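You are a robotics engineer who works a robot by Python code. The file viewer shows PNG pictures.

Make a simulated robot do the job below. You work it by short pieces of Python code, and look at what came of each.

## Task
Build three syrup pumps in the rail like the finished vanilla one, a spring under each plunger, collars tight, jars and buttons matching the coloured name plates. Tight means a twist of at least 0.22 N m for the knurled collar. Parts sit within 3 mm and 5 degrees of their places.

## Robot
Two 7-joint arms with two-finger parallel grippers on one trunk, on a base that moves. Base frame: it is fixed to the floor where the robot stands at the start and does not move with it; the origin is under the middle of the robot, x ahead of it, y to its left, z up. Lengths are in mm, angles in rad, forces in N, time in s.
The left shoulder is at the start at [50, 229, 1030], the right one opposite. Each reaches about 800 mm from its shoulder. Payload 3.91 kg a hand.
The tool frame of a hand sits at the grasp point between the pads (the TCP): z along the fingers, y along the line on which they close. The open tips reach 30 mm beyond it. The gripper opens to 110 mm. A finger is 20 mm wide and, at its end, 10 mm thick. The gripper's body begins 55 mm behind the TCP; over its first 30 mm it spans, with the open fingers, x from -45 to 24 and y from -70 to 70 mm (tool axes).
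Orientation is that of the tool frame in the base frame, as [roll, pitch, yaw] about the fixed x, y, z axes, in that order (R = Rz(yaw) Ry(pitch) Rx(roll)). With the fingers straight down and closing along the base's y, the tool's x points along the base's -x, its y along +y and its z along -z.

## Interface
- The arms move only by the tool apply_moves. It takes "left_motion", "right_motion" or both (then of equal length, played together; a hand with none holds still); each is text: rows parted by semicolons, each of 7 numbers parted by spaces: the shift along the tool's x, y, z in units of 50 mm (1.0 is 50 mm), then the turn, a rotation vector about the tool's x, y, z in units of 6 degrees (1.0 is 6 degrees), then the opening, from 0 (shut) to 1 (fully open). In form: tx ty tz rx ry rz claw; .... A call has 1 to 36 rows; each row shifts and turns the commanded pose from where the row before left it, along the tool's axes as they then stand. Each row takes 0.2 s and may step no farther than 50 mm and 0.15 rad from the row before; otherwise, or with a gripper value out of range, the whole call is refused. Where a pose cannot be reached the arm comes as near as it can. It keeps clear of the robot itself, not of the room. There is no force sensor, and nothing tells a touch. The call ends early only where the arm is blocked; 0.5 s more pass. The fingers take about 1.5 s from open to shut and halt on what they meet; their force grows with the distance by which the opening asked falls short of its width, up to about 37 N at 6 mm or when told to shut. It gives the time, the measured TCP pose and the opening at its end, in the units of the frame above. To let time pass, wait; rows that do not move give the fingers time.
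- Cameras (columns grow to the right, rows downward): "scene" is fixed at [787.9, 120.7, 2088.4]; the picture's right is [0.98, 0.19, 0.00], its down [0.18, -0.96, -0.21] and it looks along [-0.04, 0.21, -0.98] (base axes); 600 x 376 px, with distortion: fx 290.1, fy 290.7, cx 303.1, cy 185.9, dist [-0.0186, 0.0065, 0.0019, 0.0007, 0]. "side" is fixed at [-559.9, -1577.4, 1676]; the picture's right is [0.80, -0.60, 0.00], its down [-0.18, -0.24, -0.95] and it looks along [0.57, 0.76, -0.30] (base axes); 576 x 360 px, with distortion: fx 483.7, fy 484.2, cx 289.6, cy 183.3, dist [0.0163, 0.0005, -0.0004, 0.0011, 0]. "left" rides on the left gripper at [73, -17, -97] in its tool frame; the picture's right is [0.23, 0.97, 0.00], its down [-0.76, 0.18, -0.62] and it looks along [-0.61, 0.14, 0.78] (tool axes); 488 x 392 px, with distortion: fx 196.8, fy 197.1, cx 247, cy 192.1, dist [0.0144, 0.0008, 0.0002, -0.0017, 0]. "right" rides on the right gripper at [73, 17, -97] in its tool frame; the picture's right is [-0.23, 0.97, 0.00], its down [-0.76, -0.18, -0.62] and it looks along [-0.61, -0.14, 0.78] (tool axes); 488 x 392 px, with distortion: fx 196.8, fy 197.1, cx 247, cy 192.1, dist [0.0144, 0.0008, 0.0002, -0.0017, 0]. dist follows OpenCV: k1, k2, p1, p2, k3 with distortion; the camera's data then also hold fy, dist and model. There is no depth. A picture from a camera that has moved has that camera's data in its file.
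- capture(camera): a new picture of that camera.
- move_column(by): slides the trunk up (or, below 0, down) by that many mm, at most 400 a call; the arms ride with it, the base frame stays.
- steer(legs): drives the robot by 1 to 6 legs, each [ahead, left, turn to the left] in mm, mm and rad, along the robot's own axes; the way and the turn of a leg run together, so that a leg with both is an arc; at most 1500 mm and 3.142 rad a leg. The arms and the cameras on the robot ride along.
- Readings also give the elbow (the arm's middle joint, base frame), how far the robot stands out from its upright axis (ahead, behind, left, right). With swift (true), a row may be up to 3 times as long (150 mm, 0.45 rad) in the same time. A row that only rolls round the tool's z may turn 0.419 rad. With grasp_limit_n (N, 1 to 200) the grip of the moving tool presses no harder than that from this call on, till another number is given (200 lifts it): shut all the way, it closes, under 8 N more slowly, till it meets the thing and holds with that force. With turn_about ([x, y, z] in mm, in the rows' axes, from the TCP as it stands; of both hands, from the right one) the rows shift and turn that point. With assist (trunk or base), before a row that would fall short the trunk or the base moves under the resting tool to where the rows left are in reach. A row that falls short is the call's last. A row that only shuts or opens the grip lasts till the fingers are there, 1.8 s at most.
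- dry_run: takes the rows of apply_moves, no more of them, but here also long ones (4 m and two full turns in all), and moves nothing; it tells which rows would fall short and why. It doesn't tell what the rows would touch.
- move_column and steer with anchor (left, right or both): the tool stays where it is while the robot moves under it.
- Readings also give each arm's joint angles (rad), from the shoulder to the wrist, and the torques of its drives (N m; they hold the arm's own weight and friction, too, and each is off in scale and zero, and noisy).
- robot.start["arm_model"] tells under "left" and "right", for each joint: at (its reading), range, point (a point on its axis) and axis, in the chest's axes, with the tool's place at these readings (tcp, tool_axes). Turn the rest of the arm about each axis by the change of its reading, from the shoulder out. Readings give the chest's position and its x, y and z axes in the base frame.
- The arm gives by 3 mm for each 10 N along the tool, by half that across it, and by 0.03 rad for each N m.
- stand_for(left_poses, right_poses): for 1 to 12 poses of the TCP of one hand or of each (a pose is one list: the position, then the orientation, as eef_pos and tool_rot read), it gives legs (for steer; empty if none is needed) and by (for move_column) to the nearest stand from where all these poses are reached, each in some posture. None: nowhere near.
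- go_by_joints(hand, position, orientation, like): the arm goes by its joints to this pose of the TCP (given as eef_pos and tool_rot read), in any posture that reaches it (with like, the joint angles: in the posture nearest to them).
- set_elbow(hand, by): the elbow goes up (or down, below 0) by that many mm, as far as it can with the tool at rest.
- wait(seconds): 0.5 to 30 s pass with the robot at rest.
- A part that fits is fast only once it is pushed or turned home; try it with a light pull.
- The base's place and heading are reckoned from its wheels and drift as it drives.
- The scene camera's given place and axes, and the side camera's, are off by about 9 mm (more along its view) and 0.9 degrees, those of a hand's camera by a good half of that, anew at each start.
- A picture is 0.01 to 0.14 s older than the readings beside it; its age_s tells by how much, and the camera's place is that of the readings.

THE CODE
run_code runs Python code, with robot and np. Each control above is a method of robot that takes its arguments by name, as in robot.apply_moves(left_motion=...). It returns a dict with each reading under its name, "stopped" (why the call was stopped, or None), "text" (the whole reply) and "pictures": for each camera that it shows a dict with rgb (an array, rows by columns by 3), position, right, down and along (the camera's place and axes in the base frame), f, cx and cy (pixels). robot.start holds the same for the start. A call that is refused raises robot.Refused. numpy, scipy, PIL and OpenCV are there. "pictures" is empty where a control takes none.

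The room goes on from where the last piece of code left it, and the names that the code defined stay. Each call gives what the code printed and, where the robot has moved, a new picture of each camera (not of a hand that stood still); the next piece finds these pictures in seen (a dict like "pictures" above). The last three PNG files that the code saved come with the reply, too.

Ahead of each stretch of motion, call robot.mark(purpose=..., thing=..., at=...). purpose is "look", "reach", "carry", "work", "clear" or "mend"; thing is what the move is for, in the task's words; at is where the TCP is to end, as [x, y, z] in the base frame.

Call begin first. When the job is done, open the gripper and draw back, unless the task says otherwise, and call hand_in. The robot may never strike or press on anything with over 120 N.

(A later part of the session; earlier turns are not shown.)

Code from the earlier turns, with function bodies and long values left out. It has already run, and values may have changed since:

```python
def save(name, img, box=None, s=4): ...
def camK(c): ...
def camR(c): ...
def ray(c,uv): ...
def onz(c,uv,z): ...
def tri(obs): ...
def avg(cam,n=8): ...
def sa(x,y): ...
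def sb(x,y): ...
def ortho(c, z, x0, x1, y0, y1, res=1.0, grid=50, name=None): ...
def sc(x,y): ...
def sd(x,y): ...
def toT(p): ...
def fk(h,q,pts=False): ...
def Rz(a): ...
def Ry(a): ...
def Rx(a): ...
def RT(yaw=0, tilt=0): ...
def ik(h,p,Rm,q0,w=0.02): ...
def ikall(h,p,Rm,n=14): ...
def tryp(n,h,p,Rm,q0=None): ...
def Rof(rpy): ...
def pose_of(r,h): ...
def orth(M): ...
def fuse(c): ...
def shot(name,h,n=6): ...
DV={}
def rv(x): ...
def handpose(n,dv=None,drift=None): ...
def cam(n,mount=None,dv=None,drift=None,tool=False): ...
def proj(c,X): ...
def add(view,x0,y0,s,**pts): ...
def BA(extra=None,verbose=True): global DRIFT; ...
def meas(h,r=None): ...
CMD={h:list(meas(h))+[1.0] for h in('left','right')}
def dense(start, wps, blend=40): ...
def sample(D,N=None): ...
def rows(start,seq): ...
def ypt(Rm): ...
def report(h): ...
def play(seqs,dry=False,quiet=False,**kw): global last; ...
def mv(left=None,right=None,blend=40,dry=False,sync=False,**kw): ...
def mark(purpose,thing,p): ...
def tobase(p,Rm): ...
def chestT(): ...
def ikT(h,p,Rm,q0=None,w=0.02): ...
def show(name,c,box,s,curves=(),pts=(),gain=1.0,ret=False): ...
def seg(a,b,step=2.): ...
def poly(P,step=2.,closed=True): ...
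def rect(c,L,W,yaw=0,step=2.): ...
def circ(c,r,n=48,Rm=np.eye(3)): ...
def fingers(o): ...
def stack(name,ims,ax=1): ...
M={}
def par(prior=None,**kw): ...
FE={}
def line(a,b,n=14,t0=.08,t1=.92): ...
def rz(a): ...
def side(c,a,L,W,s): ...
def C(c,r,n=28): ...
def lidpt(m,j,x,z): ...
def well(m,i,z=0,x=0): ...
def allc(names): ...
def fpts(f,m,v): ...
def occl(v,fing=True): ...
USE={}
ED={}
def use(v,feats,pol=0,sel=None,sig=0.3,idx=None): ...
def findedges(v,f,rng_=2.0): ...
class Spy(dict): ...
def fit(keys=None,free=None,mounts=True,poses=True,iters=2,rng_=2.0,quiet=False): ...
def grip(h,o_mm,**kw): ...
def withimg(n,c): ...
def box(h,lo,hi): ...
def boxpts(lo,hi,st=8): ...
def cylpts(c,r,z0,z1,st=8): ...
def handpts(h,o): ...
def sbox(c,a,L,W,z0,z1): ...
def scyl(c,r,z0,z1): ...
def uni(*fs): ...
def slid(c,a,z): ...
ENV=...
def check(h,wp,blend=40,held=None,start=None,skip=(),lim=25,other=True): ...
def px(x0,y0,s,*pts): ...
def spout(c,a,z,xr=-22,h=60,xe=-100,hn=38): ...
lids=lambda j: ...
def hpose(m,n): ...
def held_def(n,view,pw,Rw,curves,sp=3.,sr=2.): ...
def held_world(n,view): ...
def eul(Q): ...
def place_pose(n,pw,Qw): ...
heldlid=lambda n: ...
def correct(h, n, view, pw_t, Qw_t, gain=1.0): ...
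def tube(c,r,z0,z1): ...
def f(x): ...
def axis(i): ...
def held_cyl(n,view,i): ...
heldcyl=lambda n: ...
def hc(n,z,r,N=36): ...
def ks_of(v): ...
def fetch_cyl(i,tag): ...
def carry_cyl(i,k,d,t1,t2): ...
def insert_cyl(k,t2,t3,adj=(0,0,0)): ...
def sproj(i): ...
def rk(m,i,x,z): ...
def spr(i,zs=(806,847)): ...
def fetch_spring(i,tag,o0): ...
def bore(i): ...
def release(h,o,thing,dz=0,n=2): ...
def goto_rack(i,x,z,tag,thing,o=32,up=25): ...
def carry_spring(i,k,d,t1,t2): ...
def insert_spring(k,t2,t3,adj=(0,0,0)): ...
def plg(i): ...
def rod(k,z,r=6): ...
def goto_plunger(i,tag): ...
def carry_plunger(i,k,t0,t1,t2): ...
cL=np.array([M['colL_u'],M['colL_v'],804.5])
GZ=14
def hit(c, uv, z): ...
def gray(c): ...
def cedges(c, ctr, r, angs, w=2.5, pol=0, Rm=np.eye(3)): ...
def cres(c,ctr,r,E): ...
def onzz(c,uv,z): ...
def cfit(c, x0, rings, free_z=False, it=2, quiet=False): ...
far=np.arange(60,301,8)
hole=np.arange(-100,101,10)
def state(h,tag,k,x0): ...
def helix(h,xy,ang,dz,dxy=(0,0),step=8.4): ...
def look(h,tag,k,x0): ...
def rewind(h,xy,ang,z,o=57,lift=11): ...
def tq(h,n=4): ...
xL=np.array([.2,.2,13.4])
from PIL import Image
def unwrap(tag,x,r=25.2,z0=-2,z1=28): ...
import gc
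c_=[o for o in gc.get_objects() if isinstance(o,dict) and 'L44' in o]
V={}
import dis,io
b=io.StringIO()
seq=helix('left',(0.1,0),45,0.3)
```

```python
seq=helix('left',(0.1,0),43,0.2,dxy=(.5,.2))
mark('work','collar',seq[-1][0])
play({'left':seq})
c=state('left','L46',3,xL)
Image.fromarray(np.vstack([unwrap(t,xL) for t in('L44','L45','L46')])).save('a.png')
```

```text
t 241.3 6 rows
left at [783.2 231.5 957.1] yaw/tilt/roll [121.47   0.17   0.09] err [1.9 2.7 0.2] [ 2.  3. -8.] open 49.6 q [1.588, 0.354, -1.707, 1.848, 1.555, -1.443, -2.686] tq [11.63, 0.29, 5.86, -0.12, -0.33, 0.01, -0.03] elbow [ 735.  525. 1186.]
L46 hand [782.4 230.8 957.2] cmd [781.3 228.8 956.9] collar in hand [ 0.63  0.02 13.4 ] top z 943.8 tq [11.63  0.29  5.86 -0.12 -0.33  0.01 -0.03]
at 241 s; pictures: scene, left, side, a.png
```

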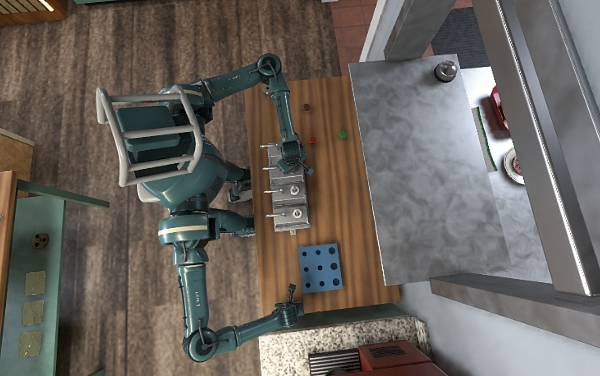

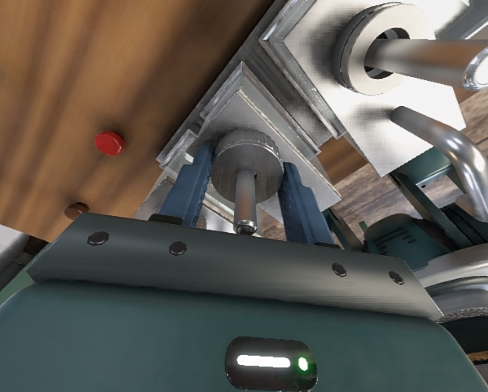

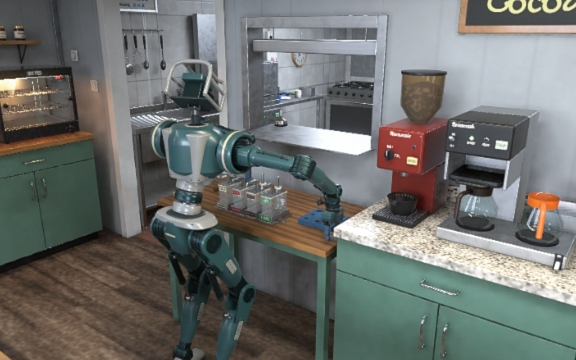

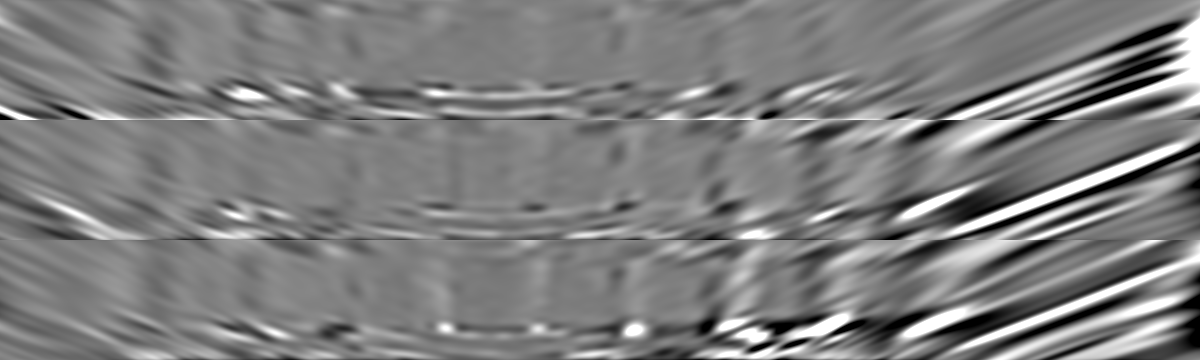

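```python
p,R,o=CMD['left']
seq=rewind('left',R.T[:2,:2]@np.array([.2,-.1]),290,957.2)
mark('work','collar',seq[-1][0])
play({'left':seq},grasp_limit_n=14)
shot('L47','left')
seq=helix('left',(0.,0),66,0.4)
play({'left':seq})
c=state('left','L48',3,xL)
Image.fromarray(np.vstack([unwrap(t,xL) for t in('L47','L48')])).save('a.png')
```

```text
t 246.2 17 rows
left at [783.8 231.2 955.3] yaw/tilt/roll [51.86 -0.17  0.38] err [ 2.3  2.5 -1.9] [ 2.  7. -1.] open 49.6 q [1.616, 0.353, -1.733, 1.847, 1.576, -1.421, 2.377] tq [12.47, 0.26, 6.51, 0.26, 0.1, -0.03, 0.03] elbow [ 736.  524. 1194.]
t 248.2 8 rows
left at [782.6 230.7 955.5] yaw/tilt/roll [-14.26  -0.06   0.03] err [ 1.1  1.9 -1.3] [ 1.  1. -3.] open 49.6 q [1.613, 0.349, -1.73, 1.847, 1.569, -1.424, 1.229] tq [12.22, 0.81, 6.14, 0.29, 0.03, -0.14, -0.03] elbow [ 736.  521. 1191.]
L48 hand [782.7 230.1 956.1] cmd [781.5 228.7 956.8] collar in hand [-0.5  0.2 13.4] top z 942.7 tq [12.22  0.81  6.14  0.29  0.03 -0.14 -0.03]
at 248 s; pictures: scene, left, side, a.png
```

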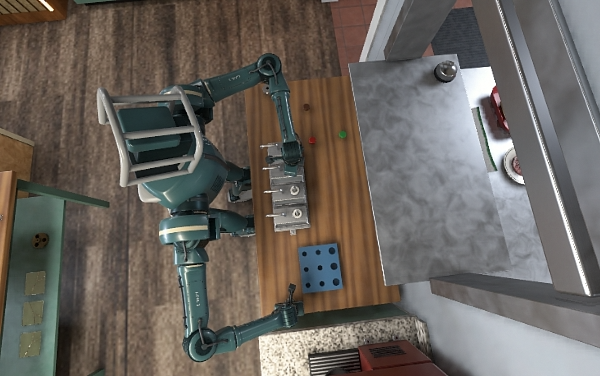

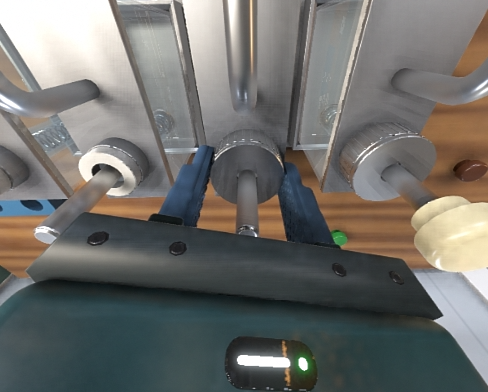

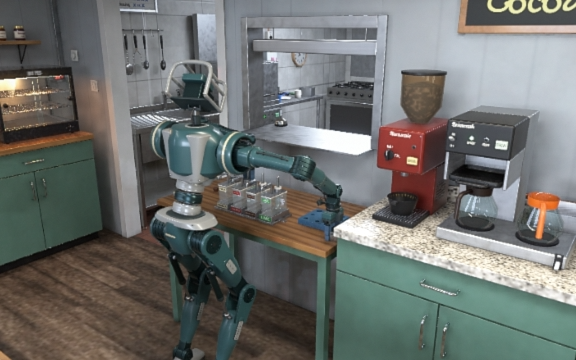

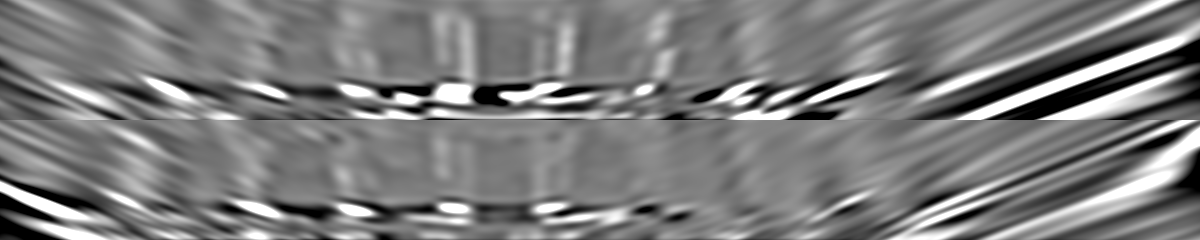

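```python
ims=[show(0,cam(t),(0,60,488,280),3,allc(['vcol','vlF','vlL','vlB','vlR','k2L','k2R','k2B','k3L','k3R','k3B','c2top','vbtn'])+[circ([781.3,230.3,944],25)],ret=True) for t in('L45','L48')]
Image.fromarray(np.vstack([np.asarray(i) for i in ims])).save('a.png')
print(M['VCZ'],M['VZ'],M['VBZ'],FE['vcol'](M).mean(0) if callable(FE['vcol']) else FE['vcol'])
```

```text
944.0748816492555 916.0118811177267 1004.5338257065584 [779.51 326.3  944.07]
at 248 s; pictures: a.png
```

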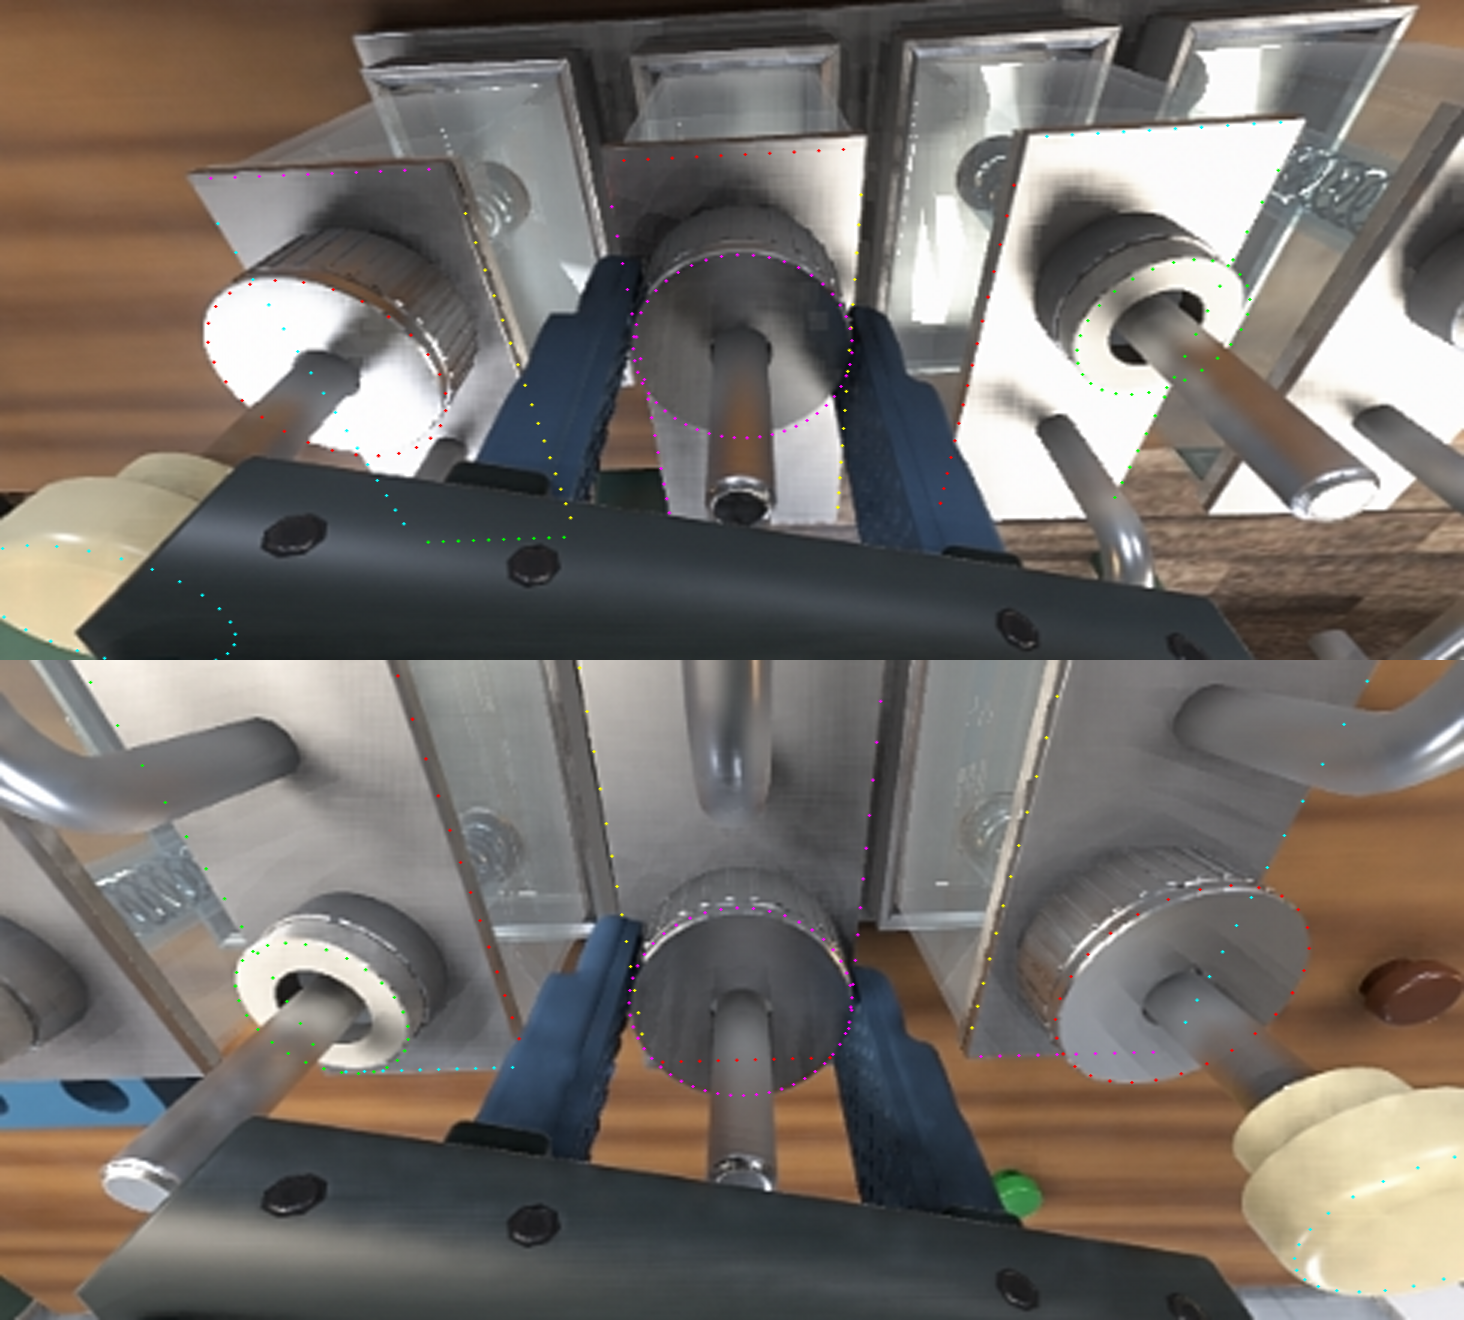

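```python
seq=helix('left',(0.,0),80,0.2,dxy=(-2.2,0))
mark('work','collar',seq[-1][0])
play({'left':seq})
c=state('left','L49',3,xL)
Image.fromarray(np.vstack([unwrap(t,xL) for t in('L47','L48','L49')])).save('a.png')
```

```text
t 250.5 10 rows
left at [779.9 230.5 956.2] yaw/tilt/roll [-94.49  -0.06   0.21] err [ 0.6  1.8 -0.4] [ 1. -4. -7.] open 49.6 q [1.6, 0.351, -1.728, 1.855, 1.553, -1.421, -0.162] tq [12.77, -0.26, 6.31, 0.4, -0.07, -0.12, 0.1] elbow [ 735.  525. 1191.]
L49 hand [780.8 230.9 955.9] cmd [779.3 228.7 956.6] collar in hand [-0.57  0.31 13.4 ] top z 942.5 tq [12.77 -0.26  6.31  0.4  -0.07 -0.12  0.1 ]
at 251 s; pictures: scene, left, side, a.png
```

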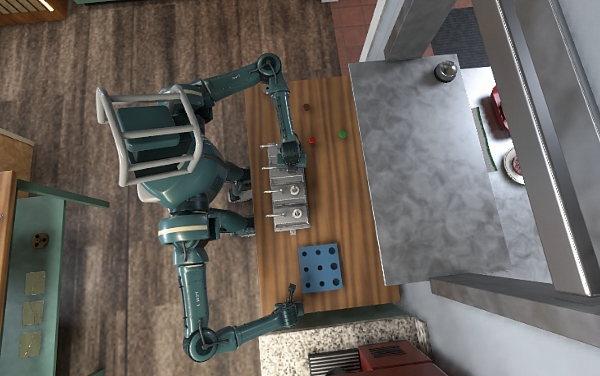

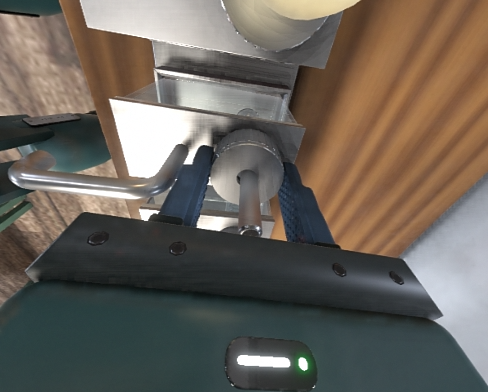

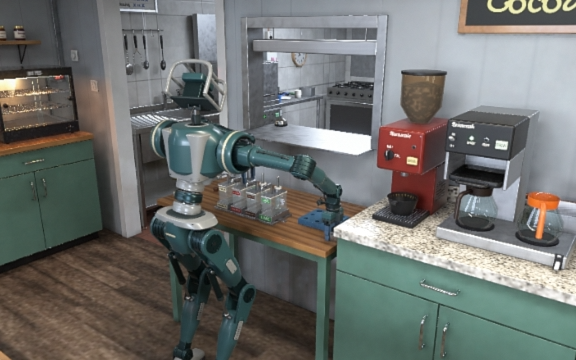

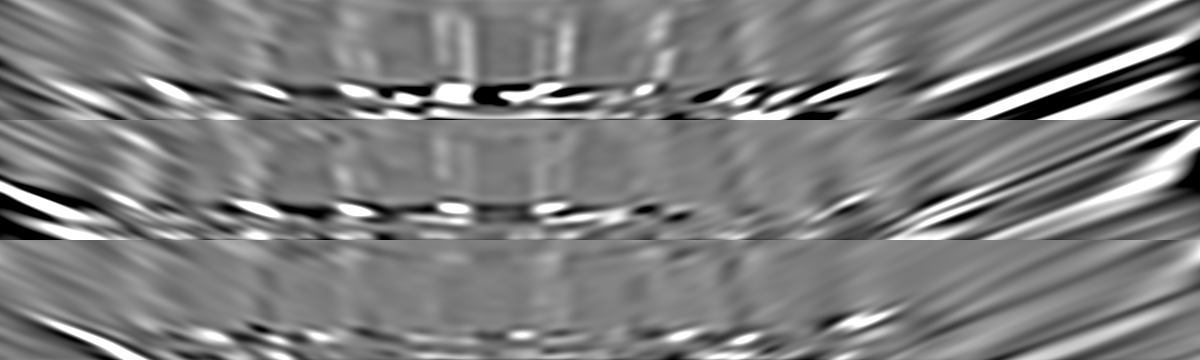

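```python
xL=np.array([.2,.25,12.4])
seq=helix('left',(0.,0),70,1.8,dxy=(-.3,0))
mark('work','collar',seq[-1][0])
play({'left':seq})
c=state('left','L50',3,xL)
Image.fromarray(np.vstack([unwrap(t,xL) for t in('L47','L48','L49','L50')])).save('a.png')
```

```text
t 252.8 9 rows
left at [779.6 230.5 955. ] yaw/tilt/roll [-164.16   -0.06    0.03] err [0.6 1.8 0.2] [-0. -1. -1.] open 47.9 q [1.604, 0.353, -1.733, 1.855, 1.557, -1.417, -1.382] tq [11.76, 0.74, 6.48, 0.56, 0.15, -0.11, -0.22] elbow [ 735.  525. 1191.]
L50 hand [780.1 230.2 954.8] cmd [779.  228.7 954.8] collar in hand [-2.45  0.43 12.4 ] top z 942.4 tq [11.76  0.74  6.48  0.56  0.15 -0.11 -0.22]
at 253 s; pictures: scene, left, side, a.png
```

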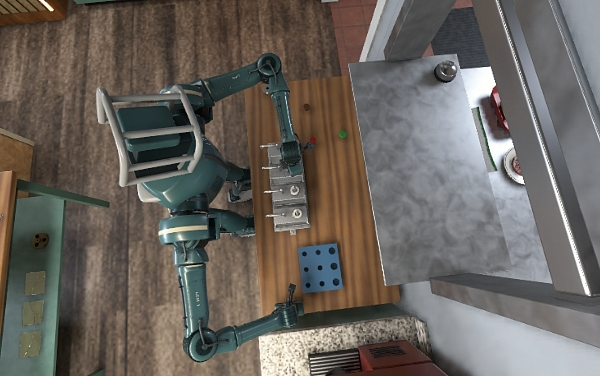

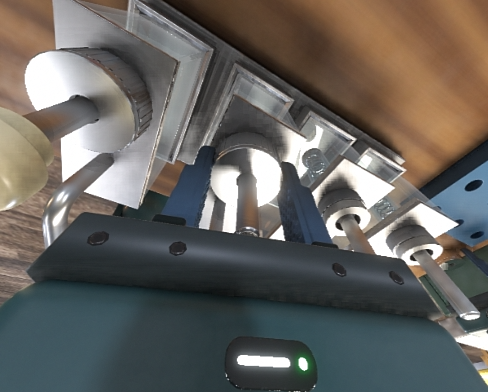

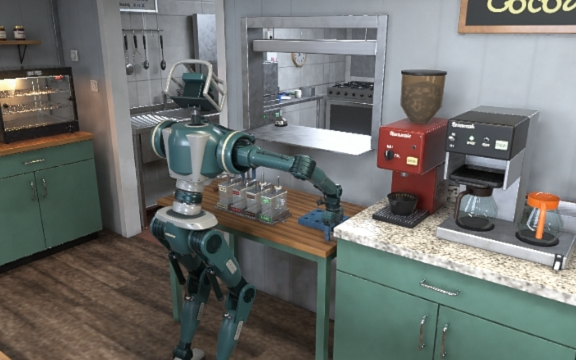

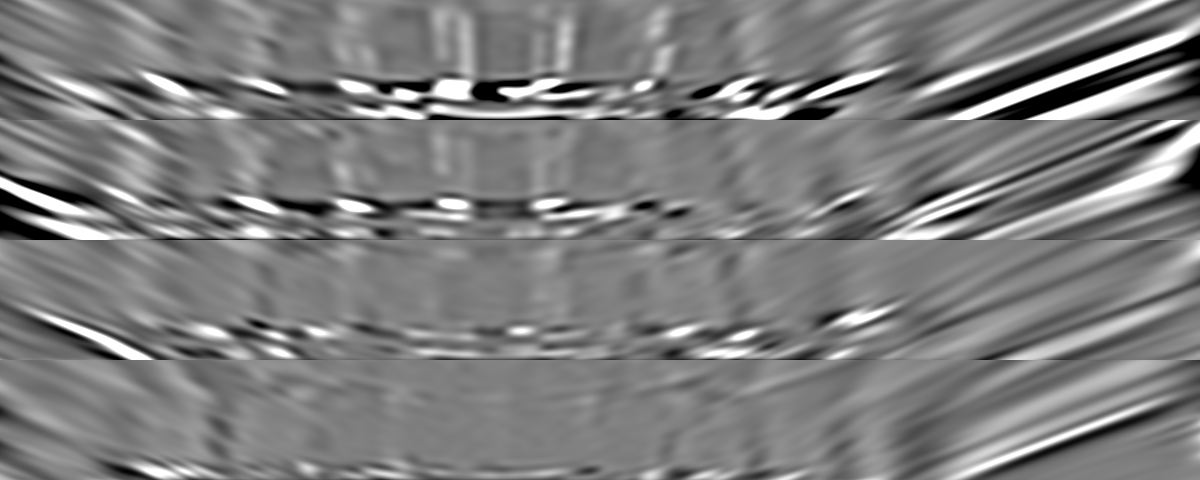

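```python
print(tq('left',3))
ims=[show(0,cam('L50'),(0,0,488,280),3,allc(['vcol','vlF','vlL','vlB','vlR','k2L','k2R','k2B','k3L','k3R','k3B','c2top'])+[circ([779.7,230.6,943.6],25)],ret=True)]
Image.fromarray(np.vstack([np.asarray(i) for i in ims])).save('a.png')
```

```text
(array([12.63,  0.01,  6.14,  0.43,  0.04, -0.11,  0.05]), array([0.11, 0.02, 0.03]))
at 254 s; pictures: scene, side, a.png
```

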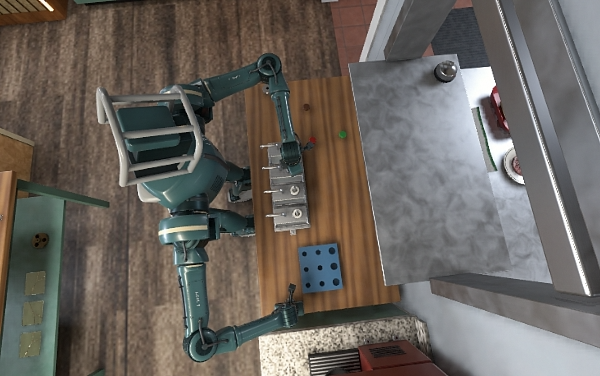

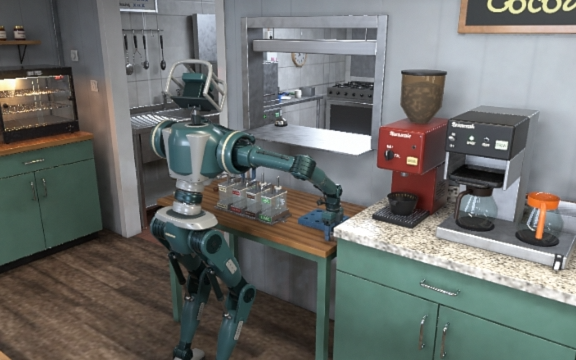

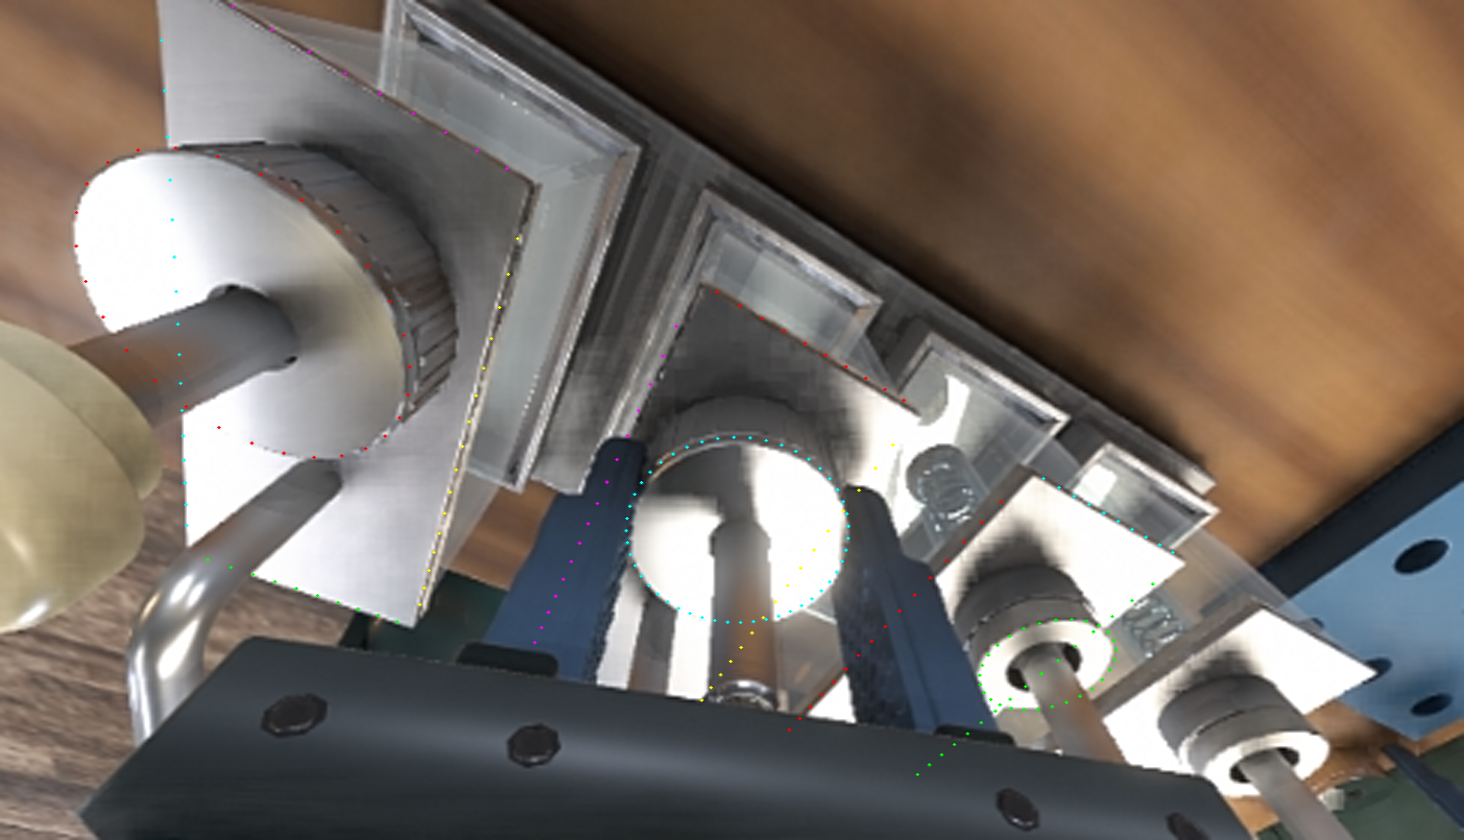

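```python
xL=np.array([-1.3,.35,10.9])
shot('L50b','left')
seq=helix('left',(-1.2,.3),20,0.,step=5)
p,R,o=CMD['left']
mark('work','collar',seq[-1][0])
play({'left':[(p,R,0.),(p,R,0.)]+seq},grasp_limit_n=22)
c=state('left','L51',3,xL)
Image.fromarray(np.vstack([unwrap(t,xL) for t in('L50','L50b','L51')])).save('a.png')
print(tq('left',2))
```

```text
t 256.1 6 rows
left at [779.5 230.4 954.9] yaw/tilt/roll [176.3   -0.06  -0.03] err [0.3 2.  0.1] [ 1. -1.  7.] open 48.9 q [1.597, 0.353, -1.724, 1.854, 1.552, -1.424, -1.717] tq [12.57, -0.13, 6.03, 0.94, -0.01, -0.24, -0.6] elbow [ 736.  524. 1186.]
L51 hand [779.3 230.2 955.1] cmd [779.1 228.3 954.8] collar in hand [-0.88  0.01 10.9 ] top z 944.2 tq [12.57 -0.13  6.03  0.94 -0.01 -0.24 -0.6 ]
(array([12.62, -0.26,  6.22,  0.8 , -0.07, -0.24, -0.49]), array([-0.53, -0.45]))
at 257 s; pictures: scene, left, side, a.png
```

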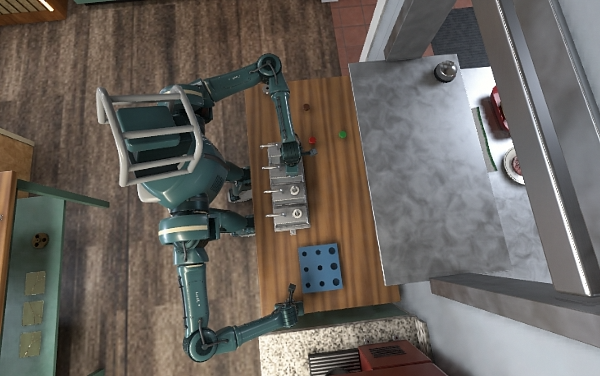

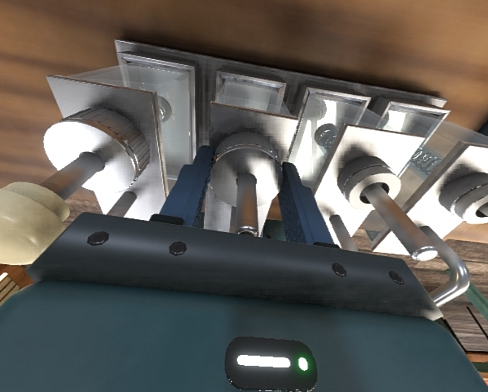

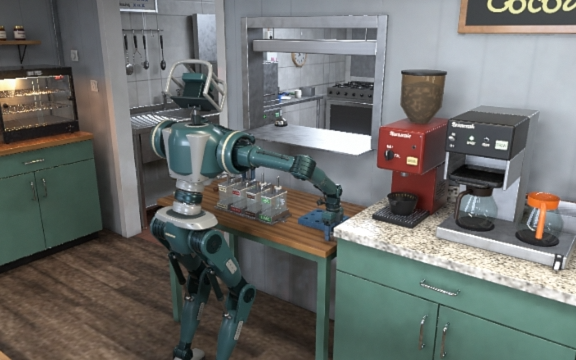

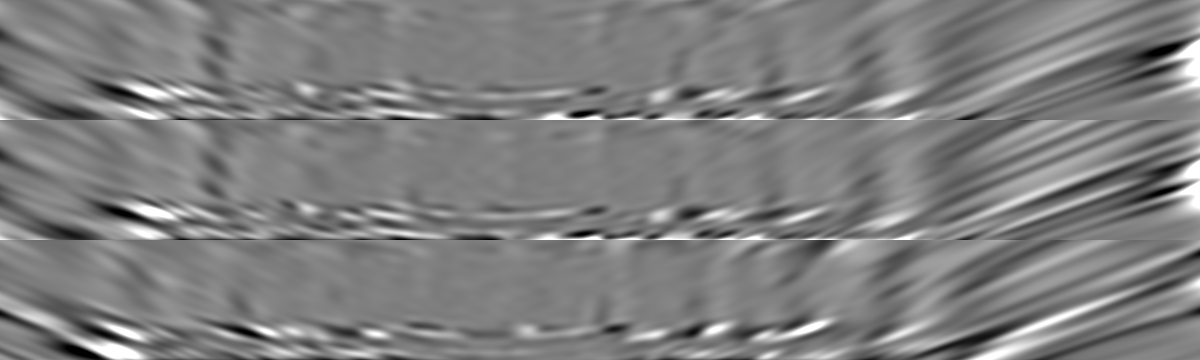

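```python
p,R,o=CMD['left'];pr,Rr,orr=CMD['right']
pr1=pr+Rr@np.array([1.3,0.05,0])
mark('clear','collar',p)
play({'left':[(p,R,58/110),(p,R,58/110)],'right':[(pr1,Rr,57/110),(pr1,Rr,0.)]},grasp_limit_n=14)
ENV['co3']=scyl(axis(3),25,916,944)
shot('R51','right');c=cam('R51',tool=True);zR=handpose('R51')[0][2]-804.55
xR,rs=cfit(c,[0,0,zR],[(0,24.9,far,0,False),(0,6.95,hole,1,False)])
for k in(1,2,3): print(k,'axis',axis(k).round(2),'bore',bore(k).round(2))
pl=CMD['left'][0].copy()
wl=[(pl+[0,0,100],None,None,35),(np.array([740,340,1075]),RT(-125),66,48),(np.array([705,560,1000]),RT(-45),None,48),(cL+[-.5,-1.8,100],RT(0),None,48),(cL+[-.5,-1.8,GZ],None,None,22)]
check('left',wl,blend=30,skip=('table',),other=False)
t1=(axis(1)*.6+bore(1)*.4)*[1,1,0]+np.array([.5,-.2,0])
R1=RT(50)
wr=[(pr1+[0,0,60],None,None,30),(np.array([735,-230,990]),RT(-50),None,48),(np.array([770,-60,1050]),RT(10),None,48),(t1+[0,0,1054],R1,None,35),(t1+[0,0,1015],None,None,14)]
check('right',wr,blend=20,held=cylpts((0,0),25,zR,zR+27),skip=('colR','table'),other=False)
mv(left=wl,right=wr,blend=25,dry=True)
print(ikT('right',t1+[0,0,1015],R1,np.array([1.9,.8,-1.9,2.08,-1.4,1.4,-2.7])))
```

```text
t 259.2 2 rows
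left at [779.3 230.  954.3] yaw/tilt/roll [175.9   -0.11   0.09] err [ 0.1  1.7 -0.5] [-2. -2. -0.] open 58.1 q [1.597, 0.353, -1.724, 1.859, 1.552, -1.424, -1.726] tq [12.6, -0.17, 6.53, 0.3, 0.1, -0.06, 0.06] elbow [ 736.  524. 1186.]
right at [ 715.2 -322.1  817.5] yaw/tilt/roll [-89.96  -0.17   0.15] err [ 1.6 -1.5 -1. ] [ 3. -3.  1.] open 49.6 q [1.632, 1.592, -2.208, 1.693, -1.648, 0.998, -1.431] tq [5.41, -2.33, 6.89, 0.51, 0.05, -0.07, -0.15] elbow [ 463. -336. 1172.]
ctr [ 0.31  0.1  13.47] r [24.9   6.95] n [30, 21] rms 0.24
1 axis [780.65  37.74 930.38] bore [781.01  38.52 940.57]
2 axis [780.7  134.37 929.79] bore [781.34 134.44 940.57]
3 axis [779.7  230.69 929.7 ] bore [781.43 229.77 940.57]
   ('fing', 'co3') 1.7 [779. 228. 958.]
   ('fing', 'colL') 6.0 [696. 685. 827.]
   ('fing', 'l3') 7.3 [779. 228. 958.]
   ('fing', 'c3') 8.7 [779. 228. 958.]
   ('fing', 'j3') 17.1 [779. 228. 958.]
   ('body', 'r3') 21.1 [779. 228. 958.]
   ('fing', 'r3') 21.4 [779. 228. 958.]
   ('body', 'van') 24.2 [779. 228. 958.]
   ('fing', 'l1') 17.9 [ 781.   38. 1015.]
   ('fing', 'r1') 18.2 [ 781.   38. 1022.]
   ('held', 'r1') 18.3 [ 781.   38. 1027.]
   ('held', 'l1') 20.6 [ 781.   38. 1022.]
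32 rows: every row is in reach
(array([ 1.91,  0.82, -1.89,  2.09, -1.4 ,  1.4 , -2.78]), np.float64(0.0011488661927777984), np.float64(0.0005617016845925953), array([ 665.73, -235.55, 1252.66]))
at 259 s; pictures: scene, right, left, side
```

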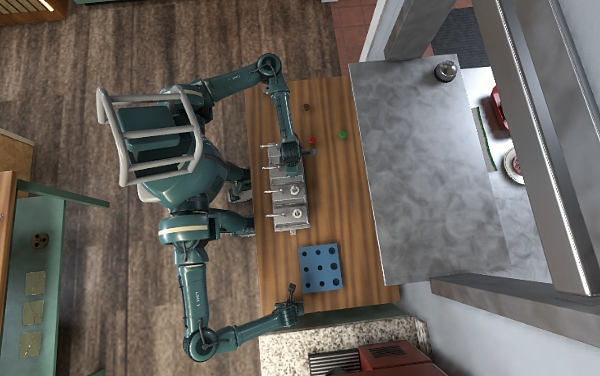

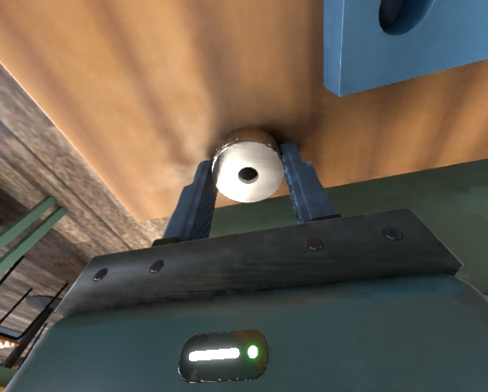

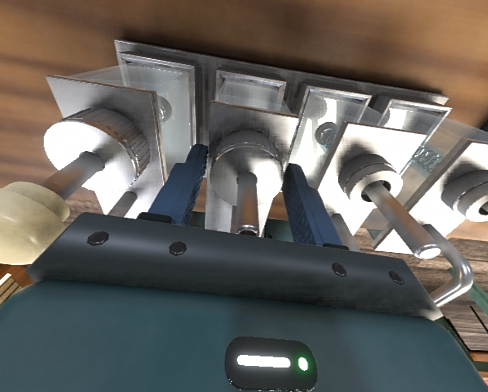

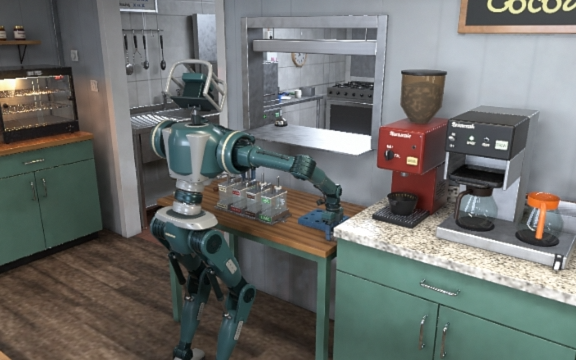

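```python
R1=RT(54)
wr=[(pr1+[0,0,60],None,None,30),(np.array([735,-230,990]),RT(-50),None,48),(np.array([770,-60,1050]),RT(12),None,48),(t1+[0,0,1054],R1,None,35),(t1+[0,0,1015],None,None,14)]
wl=[(pl+[0,0,100],None,None,35),(np.array([740,340,1075]),RT(-125),70,48),(np.array([705,560,1000]),RT(-45),None,48),(cL+[-.5,-1.8,100],RT(0),None,48),(cL+[-.5,-1.8,GZ],None,None,22)]
mark('carry','collar',t1+[0,0,1015])
mv(left=wl,right=wr,blend=22)
ENV.pop('colR',None)
shot('R52','right');shot('L52','left')
c=cam('L52',tool=True);zL=handpose('L52')[0][2]-804.55
xL,rs=cfit(c,[0,0,zL],[(0,24.95,far,0,False),(0,6.9,hole,1,False)],it=3)
ims=[show(0,c,(190,110,310,240),6,[circ(xL,25),circ(xL,6.9)],ret=True),
 show(0,cam('R52'),(120,40,380,240),4,allc(['c1top','k1F','k1L','k1R','k1B','c2top','k2F','k2L','k2R','k2B'])+[circ(bore(1)*[1,1,0]+np.array([0,0,992]),4.7),circ(bore(2)*[1,1,0]+np.array([0,0,992]),4.7)],ret=True)]
stack('a.png',ims)
```

```text
t 266.1 32 rows
left at [698.3 688.2 816.7] yaw/tilt/roll [-0.4  -0.17  0.03] err [ 2.5  3.6 -1.8] [ 1.  3. -7.] open 70.1 q [1.44, 1.566, -2.021, 1.827, 1.405, -1.016, 0.286] tq [5.4, 1.75, 5.49, 1.09, 0.04, -0.12, 0.01] elbow [ 453.  742. 1170.]
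right at [ 780.7   37.  1016. ] yaw/tilt/roll [54.09  0.11 -0.15] err [-0.6 -0.8  1. ] [ 0. -3.  2.] open 49.6 q [1.792, 0.84, -1.737, 2.093, -1.449, 1.496, -2.833] tq [10.94, -2.22, 7.14, -0.37, -0.11, -0.13, -0.2] elbow [ 667. -241. 1225.]
ctr [ 1.39 -0.13 12.63] r [24.95  6.9 ] n [31, 19] rms 0.25
at 266 s; pictures: scene, right, left, side, a.png
```

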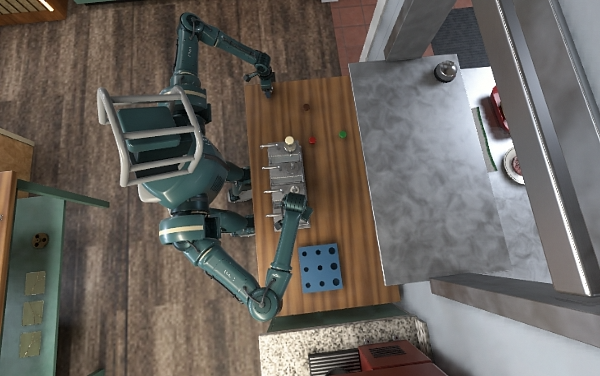

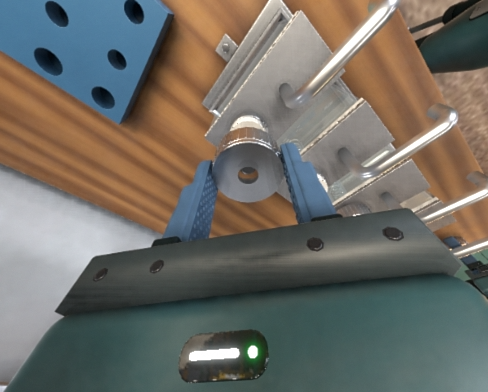

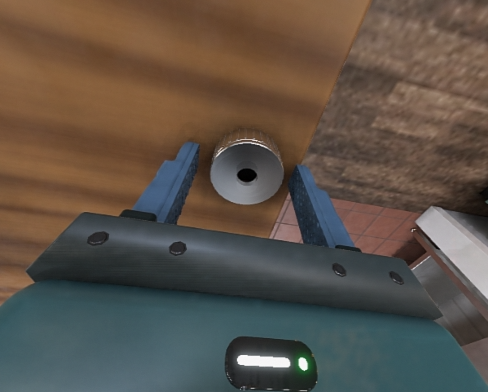

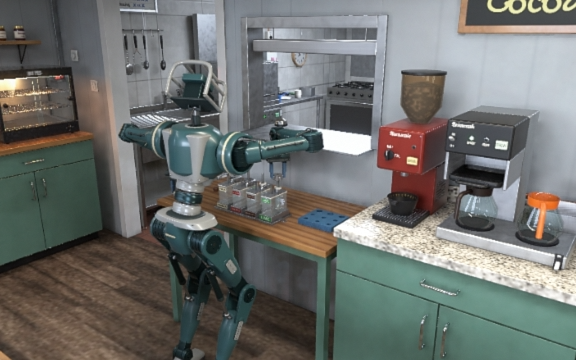

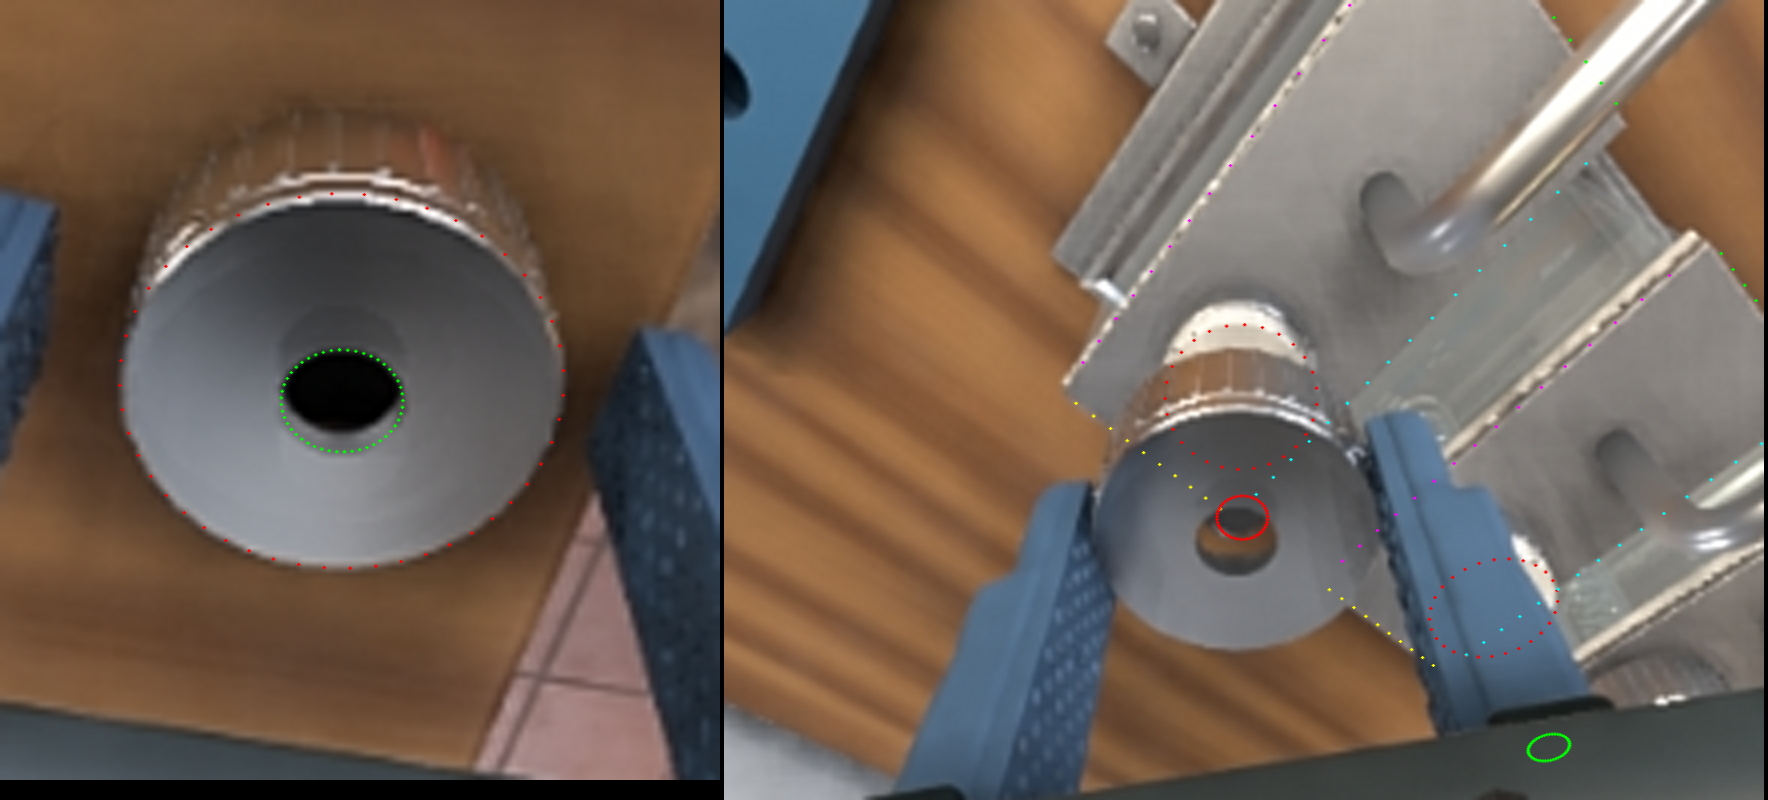

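```python
use('R52','k1F k1B k2F',0,sig=.4)
use('R52','k1L k2L',0,sig=.4)
use('R52','k1R',0,sig=.8)
fit(keys=ks_of('R52'),free=[],mounts=False,poses=True)
print(DV['R52'].round(2))
p,R=handpose('R52')[:2]
c=cam('R52',tool=True);cw=cam('R52')
x2,_=cfit(c,xR,[(0,24.9,np.arange(96,265,6),0,False)])
print('hand',p,ypt(R),'collar',p+R@xR,'bore',bore(1),'axis',axis(1))
rt=R.T@(bore(1)*[1,1,0]+np.array([0,0,992])-p);print('rod top in tool',rt)
ims=[show(0,c,(228,155,268,195),20,[circ(xR,6.9),circ(xR+[0,0,3.6],6.9),circ(rt,4.7),circ(rt+[0,0,1.5],6)],ret=True,gain=1.3),
 show(0,cw,(190,0,390,200),4,allc(['c1top','k1F','k1L','k1R','k1B','k2F','k2L','k2R','k1neck']),ret=True)]
stack('a.png',ims)
```

```text
R52:k1F 9 0.01/0.05 | R52:k1B 4 -0.19/0.11 | R52:k2F 10 -0.04/0.06 | R52:k1L 7 -0.18/0.06 | R52:k2L 8 0.23/0.06 | R52:k1R 9 0.24/0.10
[-0.52 -0.18 -0.02  0.17  0.49 -0.08]
ctr [ 0.65  0.26 13.47] r [24.9] n [27] rms 0.31
hand [ 779.93   36.28 1016.59] [54.11  0.13 -0.15] collar [ 779.71   36.09 1003.12] bore [781.01  38.52 940.57] axis [780.65  37.74 930.38]
rod top in tool [-2.4   0.51 24.6 ]
at 266 s; pictures: a.png
```

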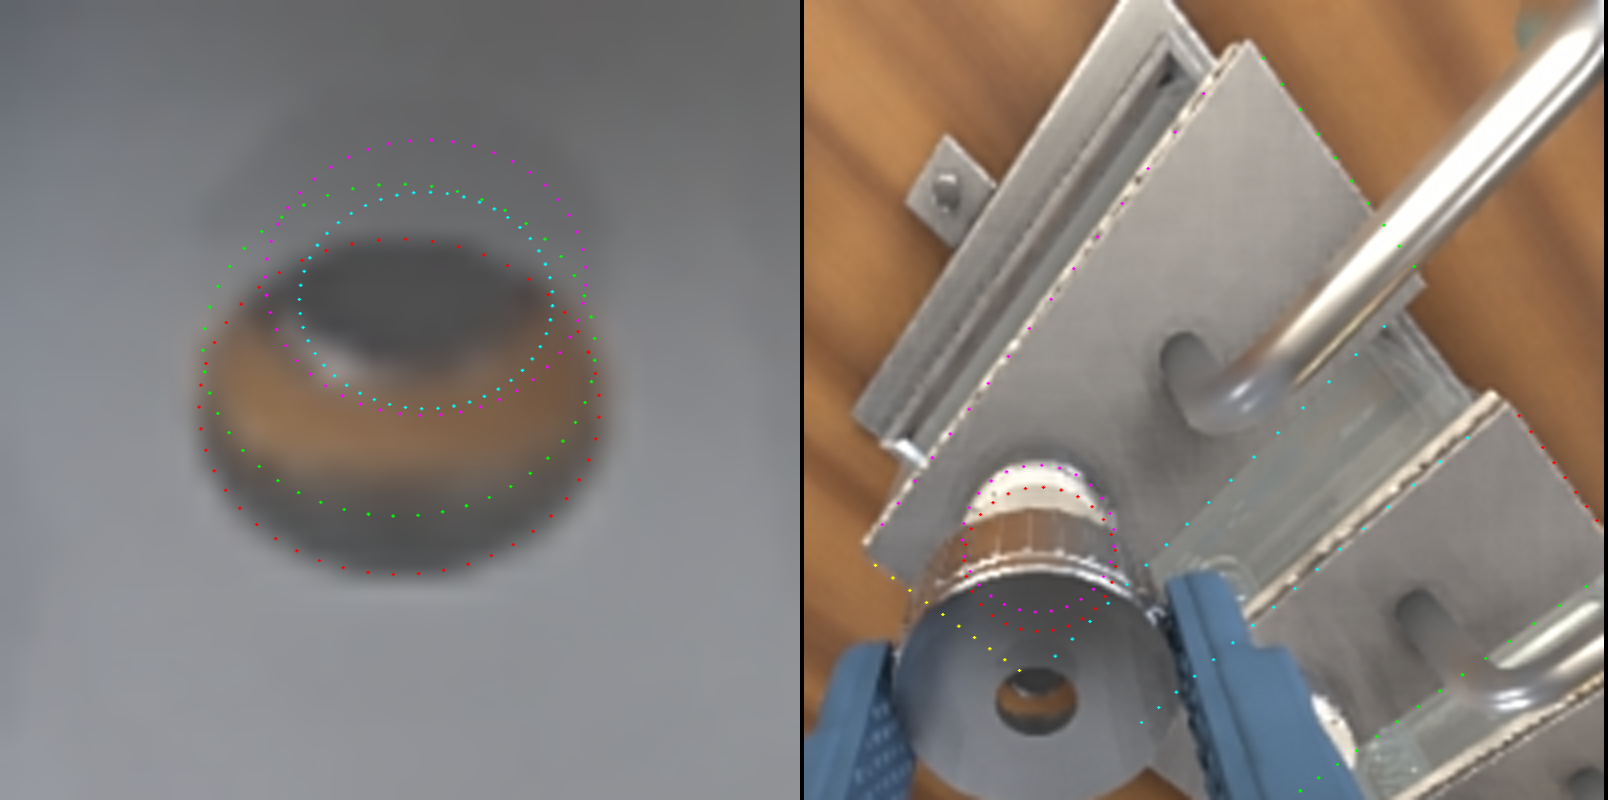

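```python
pc,Rc,o=CMD['right']
p2=pc+Rc@np.array([-1.6,0.,0])
mark('carry','collar',p2+[0,0,-33])
mv(right=[(p2+[0,0,-3],None,None,3),(p2+[0,0,-14],None,None,6),(p2+[0,0,-33],None,None,10)],blend=1)
shot('R53','right')
use('R53','k1F k1B k2F',0,sig=.4)
use('R53','k1L k2L',0,sig=.4)
use('R53','k1R',0,sig=.8)
fit(keys=ks_of('R53'),free=[],mounts=False,poses=True)
p,R=handpose('R53')[:2]
print('hand',p,ypt(R),'collar',p+R@xR,'bore',bore(1),'axis',axis(1))
c=cam('R53',tool=True);cw=cam('R53')
rt=R.T@(bore(1)*[1,1,0]+np.array([0,0,992])-p);print('rod top in tool',rt)
ims=[show(0,c,(205,120,290,230),8,[circ(xR,6.9),circ(xR,25),circ(xR+[0,0,27],25),circ(rt,4.7)],ret=True,gain=1.1),
 show(0,cw,(190,0,410,220),4,allc(['c1top','k1F','k1L','k1R','k1B','k2F','k2L','k2R','k1neck']),ret=True)]
stack('a.png',ims)
```

```text
t 268.5 7 rows
right at [780.9  37.9 983. ] yaw/tilt/roll [54.09  0.11 -0.09] err [-1.3 -1.3  1. ] [ 1. -2.  2.] open 49.6 q [1.721, 0.831, -1.773, 2.089, -1.531, 1.442, -2.824] tq [11.4, -1.79, 7.47, -0.38, -0.04, -0.1, -0.12] elbow [ 670. -239. 1209.]

R53:k1F 9 0.02/0.04 | R53:k2F 10 -0.06/0.03 | R53:k1L 6 0.18/0.52 | R53:k2L 7 -0.07/0.11 | R53:k1R 15 -0.08/0.29
hand [781.41  37.57 982.98] [54.13  0.11 -0.11] collar [781.19  37.39 969.51] bore [781.01  38.52 940.57] axis [780.65  37.74 930.38]
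rod top in tool [-0.55  0.87 -9.02]
at 268 s; pictures: scene, right, side, a.png
```

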